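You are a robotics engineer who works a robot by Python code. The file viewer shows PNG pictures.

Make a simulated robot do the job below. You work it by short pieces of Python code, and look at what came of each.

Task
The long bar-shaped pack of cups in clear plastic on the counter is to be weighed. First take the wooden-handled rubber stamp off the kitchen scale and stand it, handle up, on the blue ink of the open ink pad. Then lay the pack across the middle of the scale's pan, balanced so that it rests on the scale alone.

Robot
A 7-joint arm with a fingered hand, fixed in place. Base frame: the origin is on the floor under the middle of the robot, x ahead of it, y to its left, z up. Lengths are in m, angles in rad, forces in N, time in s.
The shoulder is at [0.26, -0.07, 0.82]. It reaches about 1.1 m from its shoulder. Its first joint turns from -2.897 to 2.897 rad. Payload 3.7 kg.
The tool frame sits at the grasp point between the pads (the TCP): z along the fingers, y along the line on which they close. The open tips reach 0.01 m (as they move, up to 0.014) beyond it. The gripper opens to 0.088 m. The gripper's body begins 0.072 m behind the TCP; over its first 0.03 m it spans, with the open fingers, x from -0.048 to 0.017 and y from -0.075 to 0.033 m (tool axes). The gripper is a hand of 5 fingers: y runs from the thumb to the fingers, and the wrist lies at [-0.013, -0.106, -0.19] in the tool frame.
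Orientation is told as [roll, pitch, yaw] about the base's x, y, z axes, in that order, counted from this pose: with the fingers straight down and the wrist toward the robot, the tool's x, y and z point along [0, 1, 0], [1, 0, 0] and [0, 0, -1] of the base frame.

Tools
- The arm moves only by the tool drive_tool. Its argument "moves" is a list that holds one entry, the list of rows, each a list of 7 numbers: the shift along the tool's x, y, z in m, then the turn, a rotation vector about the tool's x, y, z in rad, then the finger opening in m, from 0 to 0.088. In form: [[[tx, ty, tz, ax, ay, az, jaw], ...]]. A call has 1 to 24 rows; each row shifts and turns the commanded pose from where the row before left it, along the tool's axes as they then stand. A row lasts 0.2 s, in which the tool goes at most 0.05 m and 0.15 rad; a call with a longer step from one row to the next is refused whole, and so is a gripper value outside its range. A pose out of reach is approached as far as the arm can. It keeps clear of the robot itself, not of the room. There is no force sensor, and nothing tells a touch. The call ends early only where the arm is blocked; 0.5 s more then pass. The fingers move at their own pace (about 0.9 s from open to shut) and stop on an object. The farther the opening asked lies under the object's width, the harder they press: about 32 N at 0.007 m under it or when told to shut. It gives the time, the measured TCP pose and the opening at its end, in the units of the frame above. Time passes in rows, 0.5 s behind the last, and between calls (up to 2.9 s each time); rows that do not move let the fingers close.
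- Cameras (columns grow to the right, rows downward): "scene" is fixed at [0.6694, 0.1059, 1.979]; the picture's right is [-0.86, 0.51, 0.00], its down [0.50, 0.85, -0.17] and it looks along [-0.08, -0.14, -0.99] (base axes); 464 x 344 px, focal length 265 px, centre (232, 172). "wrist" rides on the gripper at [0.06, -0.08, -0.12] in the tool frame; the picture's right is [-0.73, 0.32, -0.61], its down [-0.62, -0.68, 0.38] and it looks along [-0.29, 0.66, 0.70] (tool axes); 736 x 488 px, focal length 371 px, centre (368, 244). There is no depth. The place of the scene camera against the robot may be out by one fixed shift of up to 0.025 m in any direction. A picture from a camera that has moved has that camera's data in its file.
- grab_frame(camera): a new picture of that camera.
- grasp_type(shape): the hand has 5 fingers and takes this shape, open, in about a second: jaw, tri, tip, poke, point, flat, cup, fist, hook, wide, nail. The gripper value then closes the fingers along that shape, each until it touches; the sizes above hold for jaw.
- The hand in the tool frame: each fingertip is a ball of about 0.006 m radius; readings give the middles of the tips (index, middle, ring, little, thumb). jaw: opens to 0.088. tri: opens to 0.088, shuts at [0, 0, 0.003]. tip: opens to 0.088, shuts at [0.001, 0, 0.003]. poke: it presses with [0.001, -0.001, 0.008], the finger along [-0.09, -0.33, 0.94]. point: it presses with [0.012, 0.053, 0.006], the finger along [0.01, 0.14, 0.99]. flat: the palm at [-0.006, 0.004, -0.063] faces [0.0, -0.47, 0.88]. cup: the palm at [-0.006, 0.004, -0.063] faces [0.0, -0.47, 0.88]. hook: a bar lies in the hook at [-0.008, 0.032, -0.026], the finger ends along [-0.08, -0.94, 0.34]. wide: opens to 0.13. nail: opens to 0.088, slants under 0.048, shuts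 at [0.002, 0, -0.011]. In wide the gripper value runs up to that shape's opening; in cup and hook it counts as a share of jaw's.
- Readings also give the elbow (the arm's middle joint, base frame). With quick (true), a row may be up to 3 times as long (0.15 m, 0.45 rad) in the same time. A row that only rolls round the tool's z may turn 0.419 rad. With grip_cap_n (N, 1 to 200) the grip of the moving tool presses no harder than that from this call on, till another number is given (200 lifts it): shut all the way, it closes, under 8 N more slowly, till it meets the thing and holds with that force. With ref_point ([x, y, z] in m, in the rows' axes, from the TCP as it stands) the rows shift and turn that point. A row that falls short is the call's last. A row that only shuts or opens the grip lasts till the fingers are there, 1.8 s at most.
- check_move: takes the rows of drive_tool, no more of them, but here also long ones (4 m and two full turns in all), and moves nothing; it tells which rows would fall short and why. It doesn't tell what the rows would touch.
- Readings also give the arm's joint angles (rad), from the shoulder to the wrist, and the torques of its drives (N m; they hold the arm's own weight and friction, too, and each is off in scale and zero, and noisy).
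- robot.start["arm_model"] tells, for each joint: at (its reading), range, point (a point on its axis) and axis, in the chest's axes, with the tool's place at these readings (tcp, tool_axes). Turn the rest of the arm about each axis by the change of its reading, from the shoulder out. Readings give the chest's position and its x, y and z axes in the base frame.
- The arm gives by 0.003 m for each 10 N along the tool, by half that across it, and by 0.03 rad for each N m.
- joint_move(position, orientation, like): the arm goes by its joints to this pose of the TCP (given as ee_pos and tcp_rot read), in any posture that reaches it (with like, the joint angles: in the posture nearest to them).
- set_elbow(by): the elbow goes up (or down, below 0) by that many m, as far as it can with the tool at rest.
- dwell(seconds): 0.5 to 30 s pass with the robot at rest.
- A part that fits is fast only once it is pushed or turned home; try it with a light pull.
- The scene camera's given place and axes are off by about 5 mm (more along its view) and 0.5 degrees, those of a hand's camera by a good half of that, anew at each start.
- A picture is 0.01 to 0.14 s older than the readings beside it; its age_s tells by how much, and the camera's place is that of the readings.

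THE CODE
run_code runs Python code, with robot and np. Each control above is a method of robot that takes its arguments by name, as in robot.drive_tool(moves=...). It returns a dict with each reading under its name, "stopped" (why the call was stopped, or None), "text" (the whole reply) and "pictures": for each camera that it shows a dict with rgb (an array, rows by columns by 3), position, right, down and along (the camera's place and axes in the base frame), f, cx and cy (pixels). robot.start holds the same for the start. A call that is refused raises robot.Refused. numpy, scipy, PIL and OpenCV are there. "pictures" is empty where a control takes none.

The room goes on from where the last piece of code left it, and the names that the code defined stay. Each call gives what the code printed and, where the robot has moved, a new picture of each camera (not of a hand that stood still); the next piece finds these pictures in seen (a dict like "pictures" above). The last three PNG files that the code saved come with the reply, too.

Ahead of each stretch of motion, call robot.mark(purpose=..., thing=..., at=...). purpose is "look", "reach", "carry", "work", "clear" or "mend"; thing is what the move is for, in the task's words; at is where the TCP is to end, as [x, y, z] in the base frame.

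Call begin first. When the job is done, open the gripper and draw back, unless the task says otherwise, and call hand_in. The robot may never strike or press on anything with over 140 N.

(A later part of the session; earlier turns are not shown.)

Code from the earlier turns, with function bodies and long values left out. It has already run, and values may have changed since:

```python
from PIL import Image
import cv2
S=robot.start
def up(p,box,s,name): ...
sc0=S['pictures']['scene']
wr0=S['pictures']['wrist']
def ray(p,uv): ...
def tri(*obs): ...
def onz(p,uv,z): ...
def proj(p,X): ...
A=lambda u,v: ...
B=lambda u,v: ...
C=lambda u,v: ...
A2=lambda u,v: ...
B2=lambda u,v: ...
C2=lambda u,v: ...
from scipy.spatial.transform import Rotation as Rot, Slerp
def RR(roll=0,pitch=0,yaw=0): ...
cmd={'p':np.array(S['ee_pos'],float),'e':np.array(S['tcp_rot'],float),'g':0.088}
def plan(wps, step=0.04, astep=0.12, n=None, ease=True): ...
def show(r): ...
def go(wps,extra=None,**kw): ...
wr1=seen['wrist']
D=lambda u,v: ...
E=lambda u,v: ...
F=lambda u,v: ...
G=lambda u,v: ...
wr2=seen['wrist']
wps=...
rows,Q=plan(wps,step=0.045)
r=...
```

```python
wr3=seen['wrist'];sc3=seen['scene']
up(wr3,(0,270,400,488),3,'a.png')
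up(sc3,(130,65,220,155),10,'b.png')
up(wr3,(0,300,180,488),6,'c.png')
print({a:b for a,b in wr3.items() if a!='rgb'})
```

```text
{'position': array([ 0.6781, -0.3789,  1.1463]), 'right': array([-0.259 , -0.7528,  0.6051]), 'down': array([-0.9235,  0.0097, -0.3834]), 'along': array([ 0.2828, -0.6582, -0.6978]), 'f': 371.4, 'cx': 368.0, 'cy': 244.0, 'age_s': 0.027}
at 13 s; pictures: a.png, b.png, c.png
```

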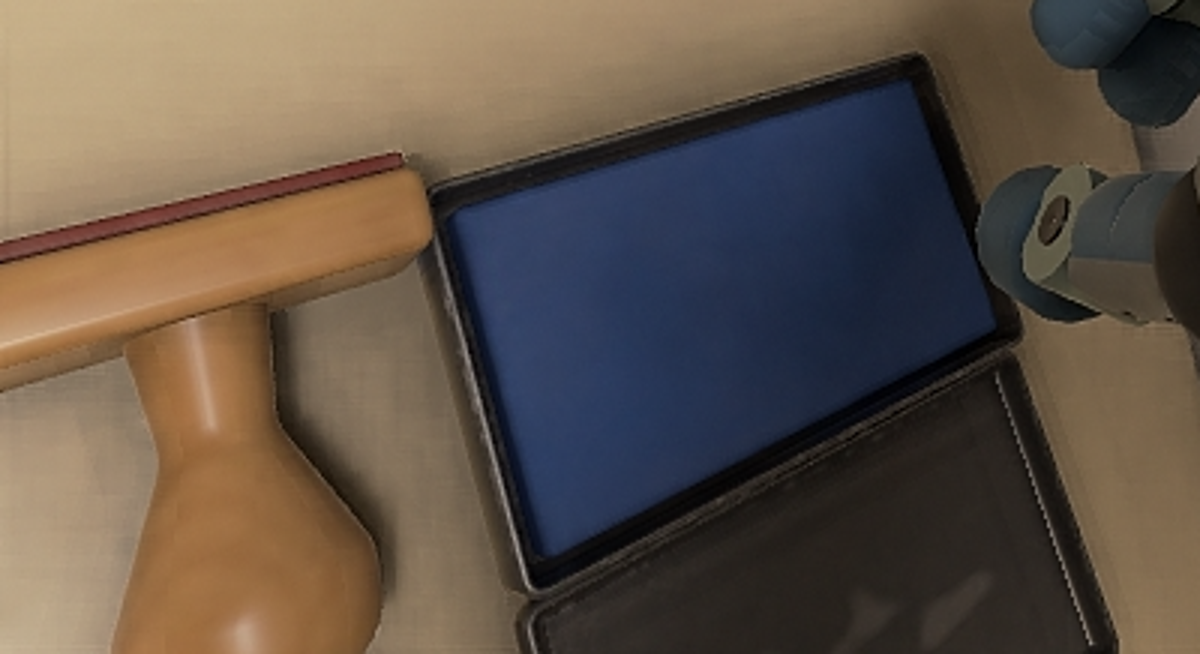

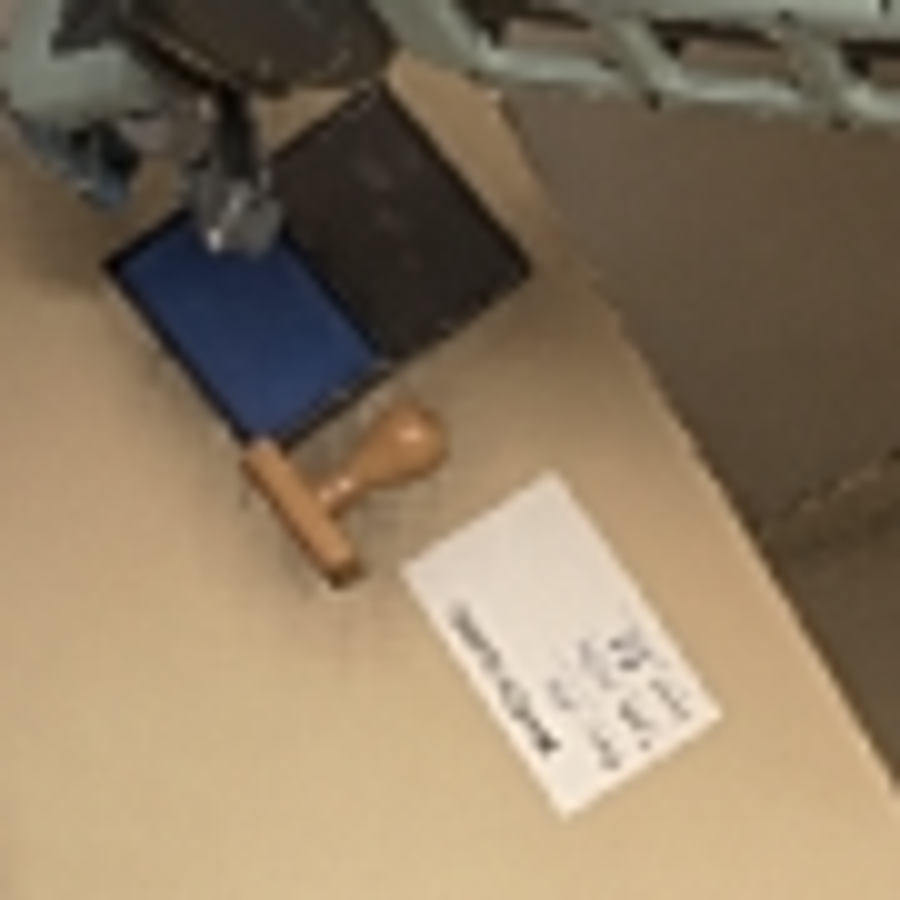

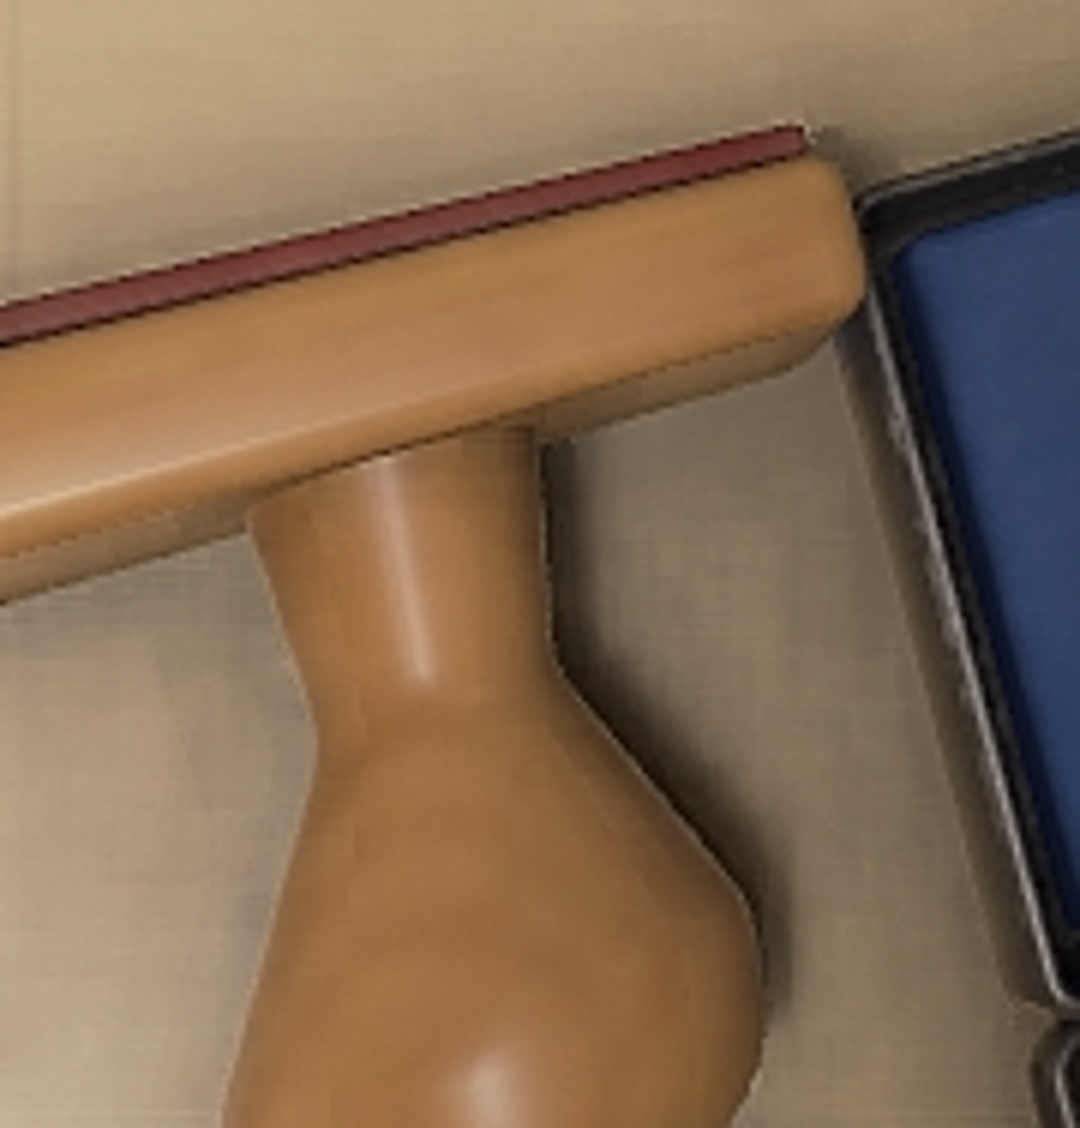

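```python
H=lambda u,v:(u/3,270+v/3)
I_=lambda u,v:(u/6,300+v/6)
for k,a,b in [('padc1',(103,266),(922,53)),('padc3',(390,365),(528,597)),('neck',(352,478),(218,440)),('knob',(412,440),(245,600)),('blkend',(256,447),(420,210)),('ink1',(122,266),(910,80)),('ink3',(378,357),(547,557)),('ink4',(258,438),(452,215))]:
    print(k,*tri((sc3,B2(*a)),(wr3,H(*b))))
print('box',*tri((sc3,A(424,455)),(wr3,(230,83))))
for z in (0.911,0.915):
    print(z,'neck',onz(wr3,H(218,440),z),'root',onz(wr3,H(198,328),z),'knob',onz(wr3,H(245,600),z))
    print('ink',[onz(wr3,H(*b),z) for b in [(910,80),(995,328),(547,557),(452,215)]])
print('blk',[onz(wr3,I_(*b),.925) for b in [(0,350),(810,157),(0,560),(850,305)]])
print('wall',onz(sc0,(235,107),0),onz(sc0,(420,5),0),onz(wr3,(355,230),.895),onz(wr3,(295,0),.895))
AM=S['arm_model']
ch=np.array(S['chest position']);CA=np.array(S['chest axes']).T
def fk(q):
    T=np.eye(4);pts=[]
    for a,p,ax,qq in zip(AM['at'],AM['point'],AM['axis'],q):
        p=np.array(p);pts.append(ch+(T[:3,:3]@p+T[:3,3]))
        R=Rot.from_rotvec(np.array(ax)/np.linalg.norm(ax)*(qq-a)).as_matrix();M=np.eye(4);M[:3,:3]=R;M[:3,3]=p-R@p;T=T@M
    return ch+T[:3,:3]@np.array(AM['tcp'])+T[:3,3],T[:3,:3]@np.array(AM['tool_axes']).T,pts
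print(fk(r['joint angles']))
```

```text
padc1 [ 0.7423 -0.5473  0.8981] [array([-0.0008, -0.0078,  0.0048]), array([ 0.0008,  0.0078, -0.0048])]
padc3 [ 0.6574 -0.4162  0.9714] [array([-0.0006, -0.0002,  0.0001]), array([ 0.0006,  0.0002, -0.0001])]
neck [ 0.6895 -0.3866  0.9612] [array([ 0.0033, -0.0002,  0.0001]), array([-0.0033,  0.0002, -0.0001])]
knob [ 0.6659 -0.3886  0.961 ] [array([-0.0017, -0.0002,  0.0001]), array([ 0.0017,  0.0002, -0.0001])]
blkend [ 0.714  -0.4099  0.9723] [array([ 0.0054, -0.0019,  0.0013]), array([-0.0054,  0.0019, -0.0013])]
ink1 [ 0.734  -0.5367  0.9076] [array([-0.0001, -0.0083,  0.0051]), array([ 0.0001,  0.0083, -0.0051])]
ink3 [ 0.6609 -0.4173  0.9792] [array([-0.0015, -0.0004,  0.0002]), array([ 0.0015,  0.0004, -0.0002])]
ink4 [ 0.7121 -0.4135  0.9716] [array([ 0.0048, -0.0017,  0.0011]), array([-0.0048,  0.0017, -0.0011])]
box [ 0.9371 -0.4103  0.879 ] [array([ 0.0145,  0.0887, -0.0299]), array([-0.0145, -0.0887,  0.0299])]
0.911 neck [ 0.6884 -0.3884  0.911 ] root [ 0.7059 -0.3864  0.911 ] knob [ 0.6647 -0.391   0.911 ]
ink [array([ 0.7321, -0.5232,  0.911 ]), array([ 0.6707, -0.5314,  0.911 ]), array([ 0.6561, -0.4322,  0.911 ]), array([ 0.7172, -0.4228,  0.911 ])]
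0.915 neck [ 0.6882 -0.3883  0.915 ] root [ 0.7054 -0.3863  0.915 ] knob [ 0.6649 -0.3908  0.915 ]
ink [array([ 0.7312, -0.5207,  0.915 ]), array([ 0.6708, -0.5288,  0.915 ]), array([ 0.6565, -0.4313,  0.915 ]), array([ 0.7165, -0.4221,  0.915 ])]
blk [array([ 0.718 , -0.3647,  0.925 ]), array([ 0.724 , -0.4139,  0.925 ]), array([ 0.7037, -0.3649,  0.925 ]), array([ 0.711 , -0.4159,  0.925 ])]
wall [ 0.2177 -0.6157  0.    ] [-1.5935 -0.6082  0.    ] [ 0.7946 -0.6044  0.895 ] [ 1.0965 -0.6087  0.895 ]
(array([ 0.696 , -0.4786,  1.0268]), array([[ 0.6827,  0.7307,  0.0009],
       [ 0.7307, -0.6827,  0.0006],
       [ 0.001 ,  0.0002, -1.    ]]), [array([ 0.26  , -0.0712,  0.6602]), array([ 0.26  , -0.0711,  0.8202]), array([ 0.269 , -0.0785,  0.9597]), array([ 0.3197, -0.1251,  1.2815]), array([ 0.4178, -0.223 ,  1.2883]), array([ 0.6099, -0.4156,  1.2167]), array([ 0.6407, -0.4443,  1.1608])])
at 13 s; pictures: none, as the robot has not moved
```

```python
from scipy.optimize import least_squares
def ik(p,R,q0):
    f=lambda q:np.r_[(fk(q)[0]-p)*10,Rot.from_matrix(fk(q)[1]@R.T).as_rotvec()*3,(q-q0)*0.02]
    return least_squares(f,q0).x
def sim(Q,q0,every=3):
    q=np.array(q0,float)
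    for i,x in enumerate(Q):
        q=ik(x[:3],RR(*x[3:6]),q)
        if i%every==0 or i==len(Q)-1:
            P=fk(q)[2];print(i,np.round(q,2),'elbow',np.round(P[3],2),'wrist',np.round(P[5],3))
    return q
d=np.radians
pre=((0.684,-0.389,0.962),(d(-35),0,d(97)),0.036)
rows,Q=plan([pre],astep=0.135)
print(len(rows));print(robot.check_move(moves=[rows])['text'])
q1=sim(Q,r['joint angles'])
save=dict(cmd);cmd.update(p=np.array(pre[0]),e=np.array(pre[1]))
rows2,Q2=plan([((0.694,-0.477,0.955),(d(55),0,d(-82)),0.0)],astep=0.135);cmd.update(save)
sim(Q2,q1)
```

```text
21
every row is in reach
fingertips at the last pose, as now bent (base frame): [[0.678, -0.377, 0.956], [0.69, -0.375, 0.964], [0.675, -0.396, 1.013], [0.679, -0.396, 1.022], [0.687, -0.403, 0.96]]
0 [ 0.69  0.09 -0.1   1.75  0.08  0.66 -0.13] elbow [ 0.32 -0.13  1.28] wrist [ 0.609 -0.417  1.214]
3 [ 0.75  0.08 -0.05  1.78  0.32  0.68 -0.67] elbow [ 0.32 -0.13  1.28] wrist [ 0.598 -0.422  1.205]
6 [ 0.82  0.08 -0.02  1.81  0.54  0.76 -1.23] elbow [ 0.31 -0.13  1.28] wrist [ 0.586 -0.429  1.194]
9 [ 0.87  0.09  0.01  1.83  0.71  0.89 -1.73] elbow [ 0.31 -0.13  1.28] wrist [ 0.577 -0.44   1.181]
12 [ 0.92  0.12  0.03  1.83  0.8   1.06 -2.17] elbow [ 0.32 -0.15  1.28] wrist [ 0.572 -0.456  1.166]
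15 [ 0.96  0.16  0.05  1.81  0.83  1.25 -2.55] elbow [ 0.33 -0.17  1.27] wrist [ 0.575 -0.476  1.15 ]
18 [ 0.99  0.23  0.09  1.77  0.79  1.46 -2.87] elbow [ 0.34 -0.19  1.26] wrist [ 0.59  -0.498  1.132]
20 [ 1.    0.26  0.11  1.75  0.76  1.53 -2.98] elbow [ 0.35 -0.2   1.26] wrist [ 0.599 -0.506  1.125]
0 [ 0.99  0.25  0.1   1.75  0.76  1.51 -2.94] elbow [ 0.35 -0.2   1.26] wrist [ 0.598 -0.503  1.127]
3 [ 0.95  0.21  0.07  1.78  0.75  1.36 -2.6 ] elbow [ 0.34 -0.18  1.27] wrist [ 0.595 -0.486  1.139]
6 [ 0.9   0.2   0.03  1.77  0.73  1.24 -2.19] elbow [ 0.34 -0.17  1.27] wrist [ 0.598 -0.477  1.148]
9 [ 0.87  0.2  -0.01  1.76  0.71  1.16 -1.79] elbow [ 0.35 -0.17  1.27] wrist [ 0.601 -0.48   1.15 ]
12 [ 0.85  0.21 -0.06  1.76  0.73  1.1  -1.43] elbow [ 0.35 -0.18  1.27] wrist [ 0.595 -0.489  1.146]
15 [ 0.84  0.21 -0.1   1.79  0.81  1.02 -1.13] elbow [ 0.35 -0.18  1.27] wrist [ 0.577 -0.495  1.136]
18 [ 0.85  0.18 -0.13  1.87  0.94  0.89 -0.88] elbow [ 0.34 -0.17  1.27] wrist [ 0.552 -0.49   1.12 ]
21 [ 0.85  0.13 -0.14  1.98  1.14  0.7  -0.73] elbow [ 0.32 -0.15  1.28] wrist [ 0.528 -0.468  1.099]
24 [ 0.83  0.08 -0.12  2.11  1.54  0.47 -0.78] elbow [ 0.31 -0.13  1.28] wrist [ 0.515 -0.429  1.074]
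27 [ 0.77  0.06 -0.13  2.2   2.19  0.33 -1.17] elbow [ 0.3  -0.12  1.28] wrist [ 0.518 -0.395  1.054]
at 13 s; pictures: scene, wrist
```

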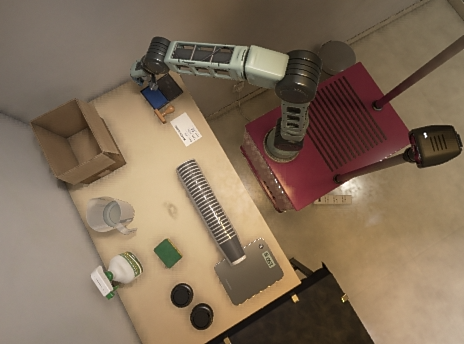

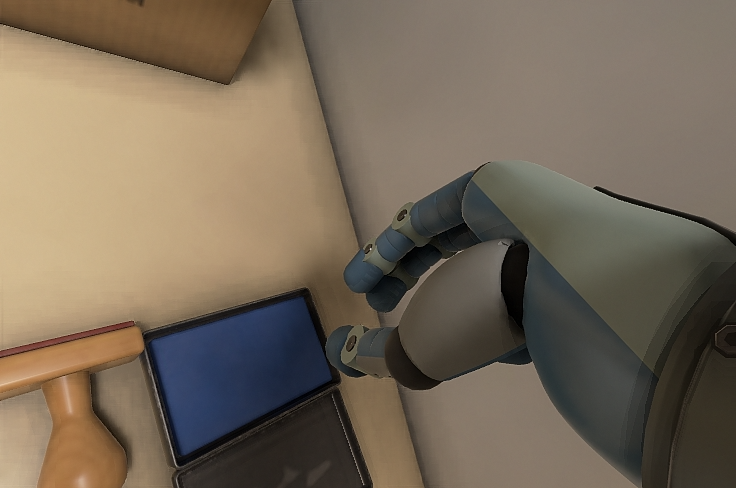

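```python
robot.mark(purpose='mend',thing='rubber stamp',at=[0.688,-0.388,0.911])
r=go([pre],astep=0.135)
wr4=seen['wrist'] if False else None
```

```text
{'stopped': None, 'time': 17.5, 'ee_pos': [0.6839, -0.3877, 0.9621], 'tcp_rot': [-0.609, 0.006, 1.694], 'finger_gap': 0.0346, 'fingertips': [[0.0077, 0.0232, 0.0025], [-0.0068, 0.0232, 0.0033], [-0.0211, -0.0059, -0.0471], [-0.0293, -0.0075, -0.0521], [-0.0002, -0.0232, 0.0026]], 'joint angles': [1.035, 0.253, 0.154, 1.751, 0.749, 1.525, -2.971], 'joint torques': [-0.37, -22.13, 0.23, -9.37, 0.71, 0.3, 0.02], 'elbow': [0.3477, -0.2027, 1.2576]}
cmd {'p': array([ 0.684, -0.389,  0.962]), 'e': array([-0.6109,  0.    ,  1.693 ]), 'g': 0.036}
at 18 s; pictures: scene, wrist
```

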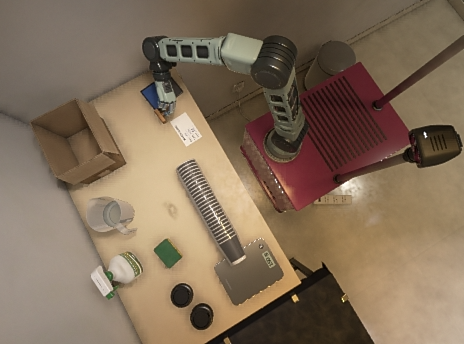

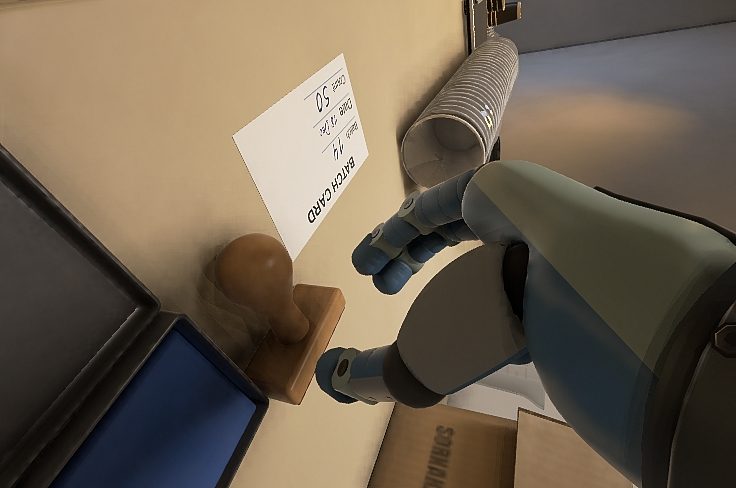

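```python
wr4=seen['wrist'];sc4=seen['scene']
up(wr4,(140,210,380,450),5,'a.png')
up(wr4,(210,0,550,280),4,'b.png')
up(wr3,(120,270,360,488),5,'c.png')
```

```text
at 18 s; pictures: a.png, b.png, c.png
```

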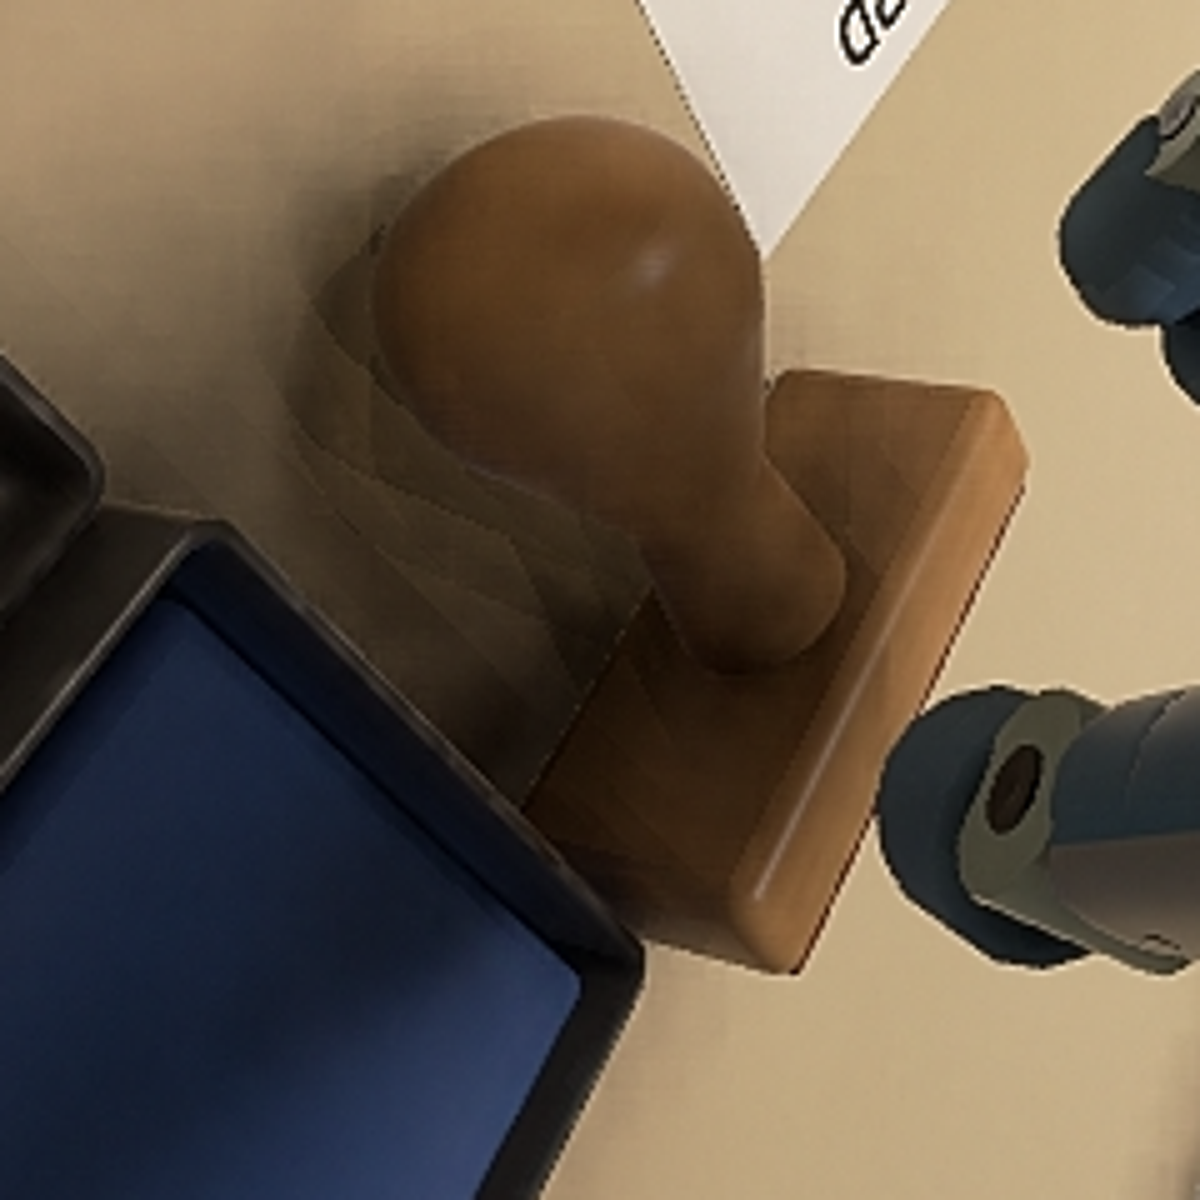

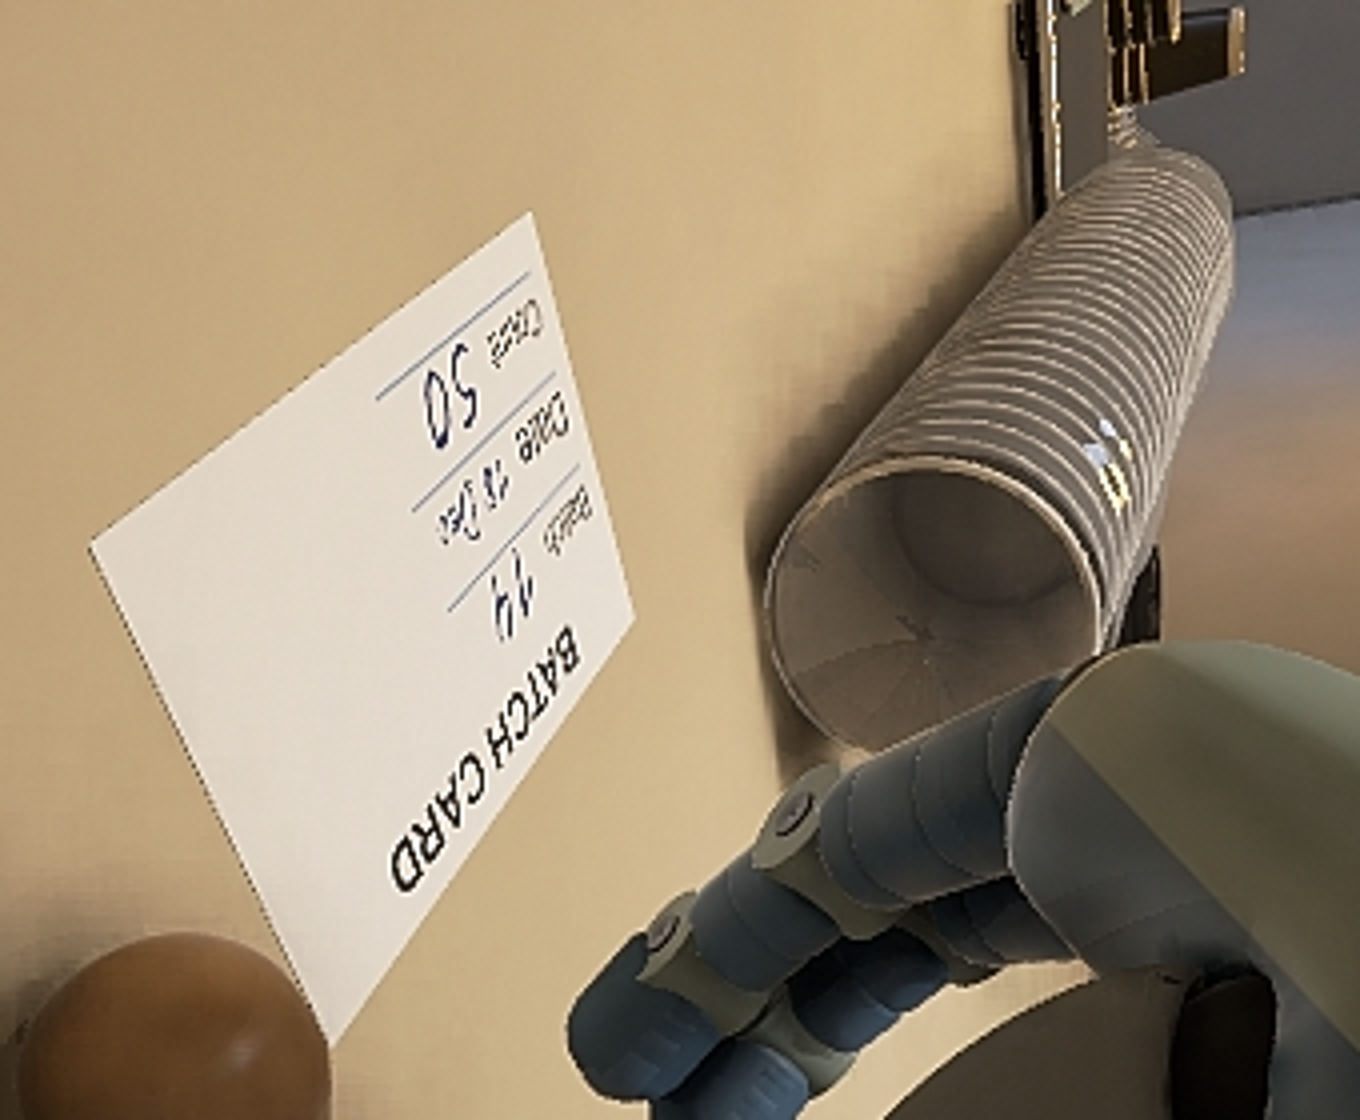

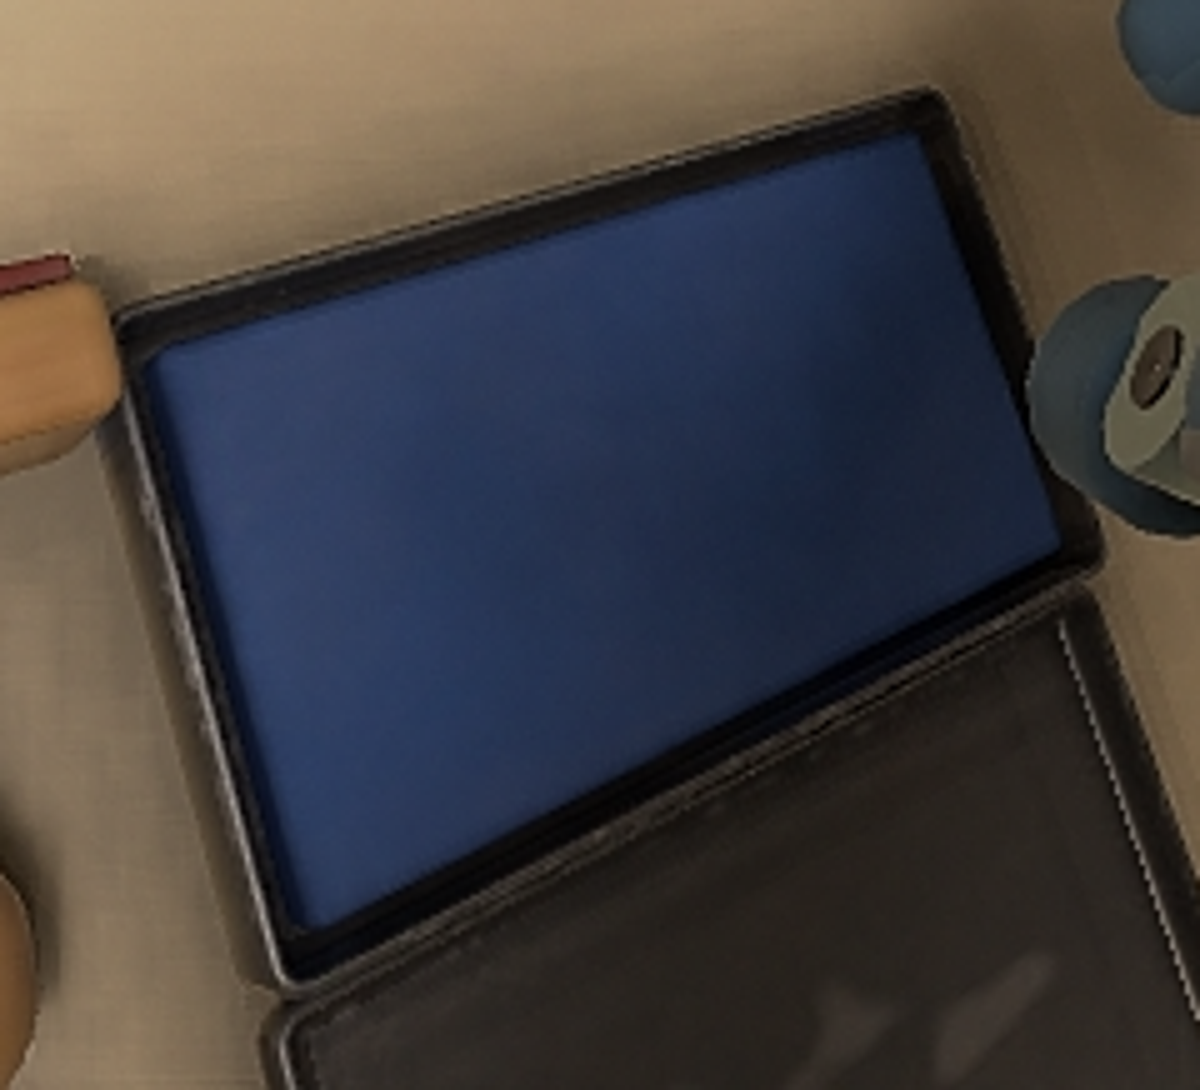

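```python
J=lambda u,v:(140+u/5,210+v/5)
K=lambda u,v:(210+u/4,v/4)
L_=lambda u,v:(120+u/5,270+v/5)
obs={
'T':[(sc0,A2(610,215)),(wr0,B(506,535))],
'd1':[(sc0,A2(706,432)),(wr0,B(319,357)),(wr1,E(128,1085)),(wr2,(55,473.5))],
'd2':[(sc0,A2(620,288)),(wr0,B(469,472))],
'd3':[(sc0,A2(668,257)),(wr0,B(421,507))],
'd4':[(sc0,A2(757,403)),(wr0,B(267,389))],
'card1':[(sc0,B2(400,568)),(wr0,C(412,397)),(wr4,K(329,1052))],
'card2':[(sc0,B2(553,471)),(wr0,C(404,580)),(wr4,K(90,543))],
'card3':[(sc0,B2(722,714)),(wr0,C(192,447)),(wr4,K(531,211))],
'card4':[(sc0,B2(567,820)),(wr4,K(636,618))],
'knob0':[(wr0,F(499,303)),(wr1,D(714,307)),(sc0,A2(523,655))],
'c1':[(wr0,F(362,738)),(wr1,D(212,676))],
'c2':[(wr0,F(166,595)),(wr1,D(128,355))],
'ink3':[(wr3,L_(318,930)),(wr4,J(172,596)),(sc3,B2(378,357))],
'ink4':[(wr3,L_(158,356)),(wr4,J(583,985))],
'rim3':[(wr3,L_(288,992)),(wr4,J(207,526))],
'rim4':[(wr3,L_(116,322)),(wr4,J(642,958))],
'ink1':[(wr3,L_(918,133)),(sc3,B2(122,266))],
'waist':[(wr3,I_(436,700)),(wr4,J(700,505)),(sc3,B2(352,478))],
'blk':[(wr3,I_(845,298)),(wr4,J(745,915))],
}
def corr(p,x):
    q=dict(p);M=np.array([p['right'],p['down'],p['along']]).T
    o=x[:6] if p['f']>300 else x[6:12]
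    q['position']=p['position']+M@o[:3];M=M@Rot.from_rotvec(o[3:]).as_matrix()
    q['right'],q['down'],q['along']=M.T;return q
def bundle(obs):
    names=list(obs);X0=np.array([tri(*obs[n])[0] for n in names])
    def res(v):
        x=v[:12];X=v[12:].reshape(-1,3);out=[x[:3]/.003,x[3:6]/.005,x[6:9]/.013,x[9:12]/.009]
        for n,Xi in zip(names,X):
            for p,uv in obs[n]:
                s=0.5 if p['f']<300 else np.hypot(1.2,371*.0008/np.linalg.norm(Xi-p['position']))
                if n in('waist','knob0','blk'): s*=2
                out.append((proj(corr(p,x),Xi)-uv)/s)
        z=lambda n:X[names.index(n)][2]
        out.append([(z('card1')-z(k))/.0005 for k in('card2','card3','card4')]+[(z('d1')-z(k))/.0005 for k in('d2','d3','d4')]+[(z('ink3')-z(k))/.0005 for k in('ink4','ink1')])
        return np.concatenate(out)
    s=least_squares(res,np.r_[np.zeros(12),X0.ravel()],x_scale=0.01)
    print('cost',s.cost,len(s.fun),s.x[:12])
    for n,Xi,X1 in zip(names,s.x[12:].reshape(-1,3),X0): print(n,Xi,X1,[np.round(proj(corr(p,s.x),Xi)-uv,1).tolist() for p,uv in obs[n]])
    return s.x[:12]
cx=bundle(obs)
```

```text
cost 9.060302163652691 112 [ 0.0021 -0.0002 -0.0009 -0.0025 -0.0042 -0.0032  0.0029  0.0031  0.0218
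 -0.0031  0.0028 -0.0017]
T [0.6275 0.2638 0.918 ] [0.6306 0.2634 0.9158] [[-0.0, -0.0], [-0.0, -0.0]]
d1 [0.6377 0.349  0.9185] [0.639  0.3497 0.9185] [[-0.1, -0.0], [-0.7, 0.2], [2.6, 1.1], [-2.4, -0.9]]
d2 [0.6386 0.2885 0.9185] [0.6415 0.2881 0.9176] [[-0.1, 0.1], [-0.2, 0.3]]
d3 [0.6155 0.2888 0.9185] [0.6192 0.2888 0.9141] [[0.3, 0.0], [0.6, -0.2]]
d4 [0.6155 0.3489 0.9185] [0.6186 0.35   0.9158] [[-0.2, -0.3], [-0.3, -0.6]]
card1 [ 0.692  -0.351   0.9067] [ 0.6931 -0.3575  0.9079] [[-0.1, 0.2], [0.1, 0.3], [-0.1, -0.0]]
card2 [ 0.6167 -0.3555  0.9068] [ 0.6179 -0.3629  0.909 ] [[0.1, 0.2], [-0.3, 0.6], [-0.2, 0.5]]
card3 [ 0.6078 -0.2295  0.9067] [ 0.6092 -0.2362  0.9069] [[-0.1, 0.1], [-0.1, 0.7], [0.4, 0.1]]
card4 [ 0.6834 -0.2231  0.9067] [ 0.6835 -0.2329  0.91  ] [[-0.0, -0.1], [0.6, -0.1]]
knob0 [0.7336 0.3669 0.9802] [0.7375 0.3681 0.9767] [[-0.7, 0.1], [0.5, 1.2], [0.1, 0.4]]
c1 [0.7048 0.3527 0.934 ] [0.7048 0.3531 0.9355] [[-0.6, 0.0], [0.4, 0.3]]
c2 [0.7044 0.3802 0.9308] [0.7042 0.3802 0.933 ] [[-1.1, -0.1], [0.8, 0.7]]
ink3 [ 0.6553 -0.4307  0.9223] [ 0.6557 -0.4348  0.9285] [[-0.4, 0.1], [0.1, 0.3], [-0.0, -0.3]]
ink4 [ 0.7147 -0.4218  0.9223] [ 0.7158 -0.4214  0.92  ] [[0.5, -0.6], [-0.2, -1.0]]
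rim3 [ 0.6512 -0.4273  0.9249] [ 0.6522 -0.4268  0.9222] [[0.3, -0.4], [0.0, -0.7]]
rim4 [ 0.718  -0.4174  0.9244] [ 0.7192 -0.417   0.9218] [[-0.5, 0.5], [0.0, 0.9]]
ink1 [ 0.7287 -0.5177  0.9223] [ 0.734  -0.5371  0.9071] [[0.4, -0.0], [0.1, 0.2]]
waist [ 0.6873 -0.3883  0.9247] [ 0.6884 -0.3933  0.93  ] [[0.5, -2.2], [0.0, -2.9], [0.4, -0.5]]
blk [ 0.7091 -0.4144  0.9373] [ 0.7103 -0.4141  0.935 ] [[1.0, -1.0], [-0.0, -1.9]]
at 18 s; pictures: none, as the robot has not moved
```

```python
robot.mark(purpose='mend',thing='rubber stamp',at=[0.687,-0.388,0.924])
r=go([((0.6868,-0.3893,0.9245),(d(-35),0,d(97)),0.027)],step=0.014,extra=[[0,0,0,0,0,0,0.027],[0,0,0,0,0,0,0.0]],grip_cap_n=7)
```

```text
{'stopped': None, 'time': 20.2, 'ee_pos': [0.6876, -0.3903, 0.9249], 'tcp_rot': [-0.609, 0.004, 1.692], 'finger_gap': 0.0057, 'fingertips': [[0.0078, 0.0076, 0.0031], [-0.0072, 0.0057, 0.003], [-0.0207, -0.0061, -0.0478], [-0.032, -0.0073, -0.0525], [-0.0008, -0.012, 0.0023]], 'joint angles': [1.072, 0.293, 0.206, 1.792, 0.738, 1.452, -3.009], 'joint torques': [0.02, -21.85, 0.53, -8.49, 0.27, 0.4, 0.07], 'elbow': [0.3518, -0.2194, 1.257]}
cmd {'p': array([ 0.6868, -0.3893,  0.9245]), 'e': array([-0.6109,  0.    ,  1.693 ]), 'g': 0.0}
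at 20 s; pictures: scene, wrist
```

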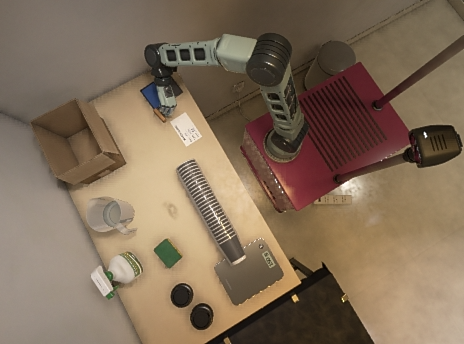

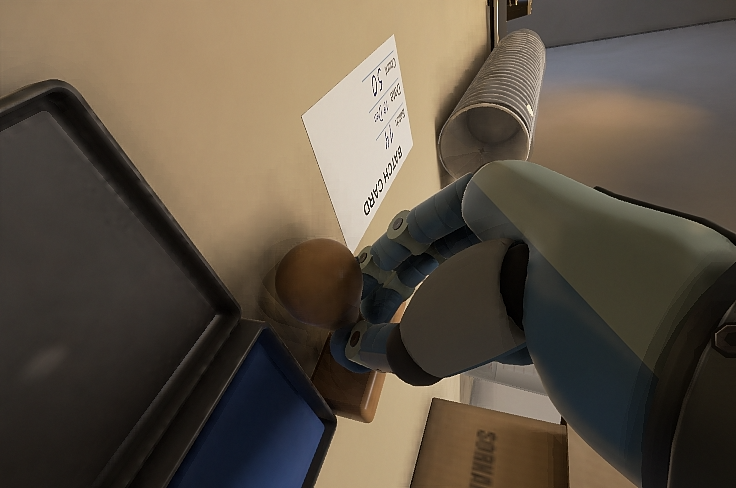

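```python
wr5=seen['wrist']
im=cv2.resize(wr5['rgb'][220:440,250:470],None,fx=5,fy=5,interpolation=cv2.INTER_CUBIC)
im=(255*(im/255.)**0.6).astype(np.uint8)
c5=corr(wr5,cx)
Rt=RR(*r['tcp_rot']);pt=np.array(r['ee_pos'])
def dot(im,p,X,col,o=(250,220),s=5,rad=6):
    u=(proj(p,X)-o)*s;cv2.circle(im,(int(u[0]),int(u[1])),rad,col,2)
for t in r['fingertips']:
    print(pt+Rt@t);dot(im,c5,pt+Rt@t,(255,0,0))
for X in [(0.6873,-0.3883,0.9235),(0.7091,-0.4144,0.9373),(0.664,-0.391,0.9235),(0.7147,-0.4218,0.9223),(0.692,-0.351,0.9067)]: dot(im,c5,X,(0,255,0))
Image.fromarray(im).save('a.png')
```

```text
[ 0.6821 -0.3833  0.9179]
[ 0.6945 -0.3837  0.9265]
[ 0.678  -0.3974  0.976 ]
[ 0.6847 -0.3978  0.9863]
[ 0.691  -0.402   0.9235]
at 20 s; pictures: a.png
```

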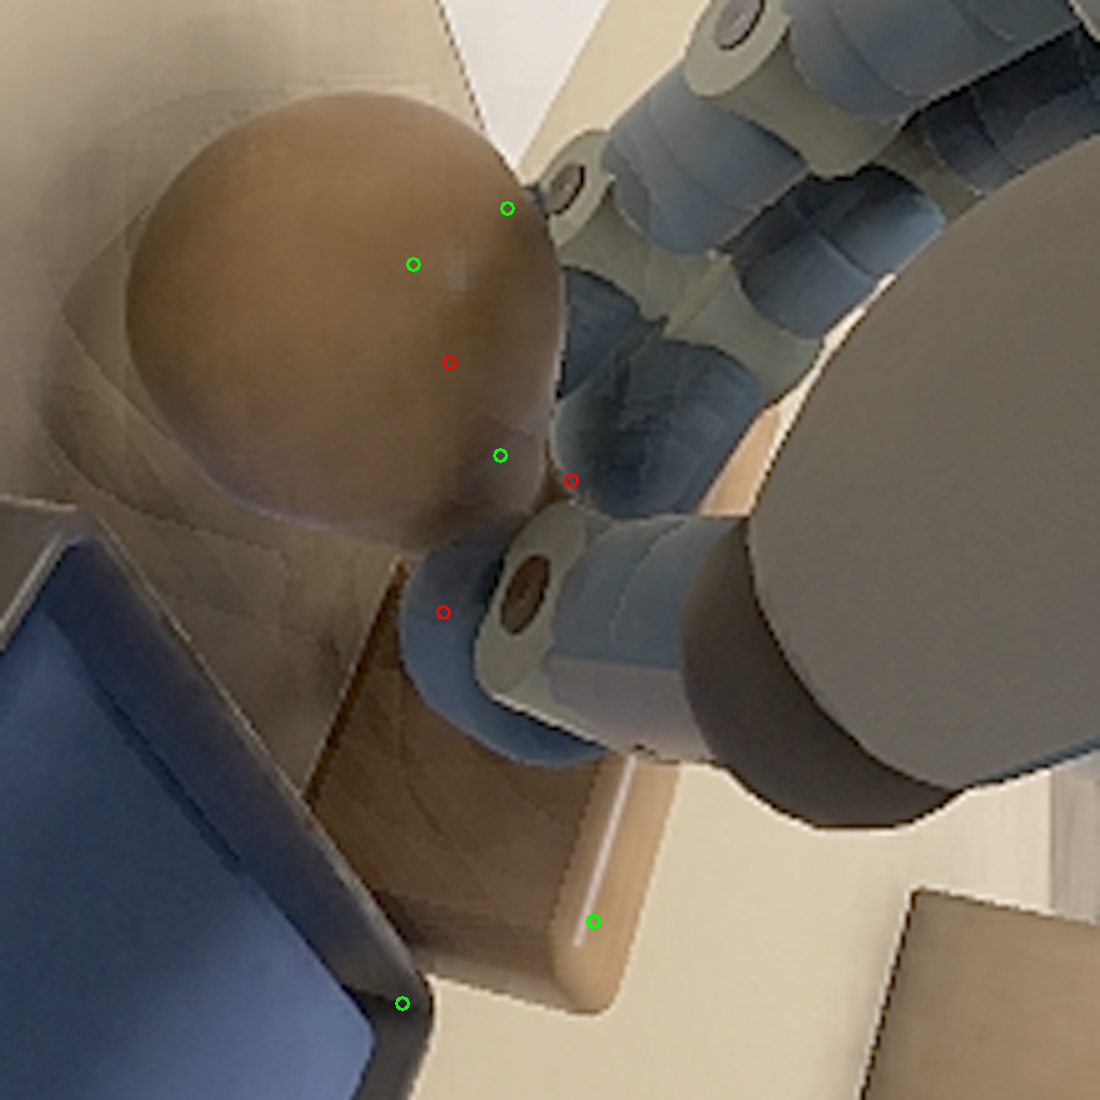

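```python
robot.mark(purpose='mend',thing='rubber stamp',at=[0.687,-0.386,0.945])
r=go([((0.6868,-0.386,0.945),(d(-35),0,d(96.5)),0.0)],n=4)
```

```text
{'stopped': None, 'time': 21.5, 'ee_pos': [0.6867, -0.3859, 0.9435], 'tcp_rot': [-0.607, 0.004, 1.692], 'finger_gap': 0.0002, 'fingertips': [[0.008, 0.003, 0.0043], [-0.0081, 0.0032, 0.0045], [-0.0212, -0.0061, -0.0454], [-0.0305, -0.0074, -0.0519], [-0.0002, -0.0052, 0.0025]], 'joint angles': [1.07, 0.269, 0.206, 1.777, 0.742, 1.48, -2.981], 'joint torques': [0.08, -21.4, 0.69, -9.39, 0.68, 0.39, -0.06], 'elbow': [0.3441, -0.208, 1.2587]}
cmd {'p': array([ 0.6868, -0.386 ,  0.945 ]), 'e': array([-0.6109,  0.    ,  1.6842]), 'g': 0.0}
at 22 s; pictures: scene, wrist
```

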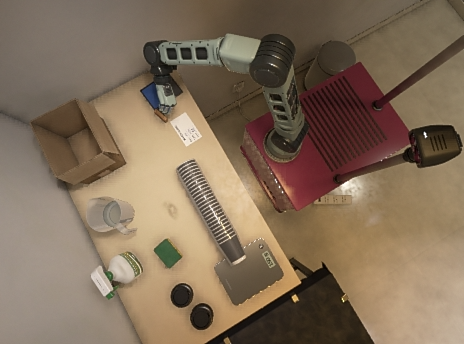

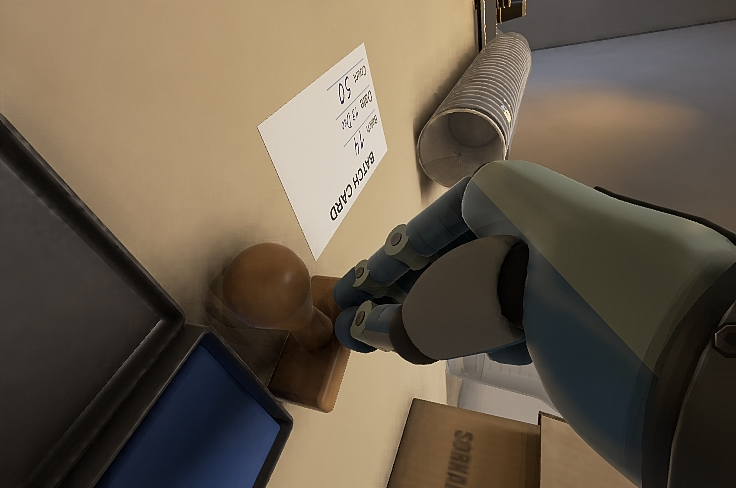

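```python
wr6=seen['wrist'];r6=r
def gam(p,box,s,name,g=0.6):
    im=np.array(Image.fromarray(p['rgb']).crop(box).resize(((box[2]-box[0])*s,(box[3]-box[1])*s),Image.BICUBIC))
    im=(255*(im/255.)**g).astype(np.uint8)
    if name: Image.fromarray(im).save(name)
    return im
def card(p,seed):
    g=p['rgb'][:,:,2].astype(np.float32);g4=cv2.resize(g,None,fx=4,fy=4,interpolation=cv2.INTER_CUBIC)
    return g4
def fitquad(p,cs):
    g=cv2.GaussianBlur(p['rgb'][:,:,2].astype(np.float32),(0,0),0.7);cs=np.array(cs,float);ls=[]
    from scipy.ndimage import map_coordinates as mc
    for i in range(4):
        a,b=cs[i],cs[(i+1)%4];t=(b-a)/np.linalg.norm(b-a);n=np.array([-t[1],t[0]]);P=[]
        for s in np.linspace(.12,.88,25):
            o=np.linspace(-3,3,61);q=a+s*(b-a)+o[:,None]*n
            v=mc(g,[q[:,1]-.5,q[:,0]-.5],order=3);P.append(q[np.argmax(np.abs(np.gradient(v)))])
        l=cv2.fitLine(np.array(P,np.float32),cv2.DIST_HUBER,0,.01,.01).ravel();ls.append(l)
    out=[]
    for i in range(4):
        l1,l2=ls[i-1],ls[i];s=np.linalg.solve(np.c_[l1[:2],-l2[:2]],l2[2:]-l1[2:]);out.append(l1[2:]+s[0]*l1[:2])
    return np.array(out,float)
q4=fitquad(wr4,[K(329,1052),K(90,543),K(531,211),K(636,618)])
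q5=fitquad(wr5,[(353,255),(302,116),(394,35),(413,146)])
q6=fitquad(wr6,[(316,262),(258,126),(364,42),(388,149)])
print(q4,q5,q6)
gam(wr6,(170,220,410,440),5,'a.png')
gam(wr5,(200,220,440,440),5,'b.png')
```

```text
[[293.0863 262.0439]
 [232.3436 135.9794]
 [342.8386  52.5417]
 [368.8592 154.8015]] [[351.2481 257.0836]
 [301.6664 116.2312]
 [393.923   33.9237]
 [413.1559 145.0967]] [[316.0217 261.5648]
 [257.4015 126.4727]
 [363.7916  42.1667]
 [387.6025 149.9099]]
at 22 s; pictures: a.png, b.png
```

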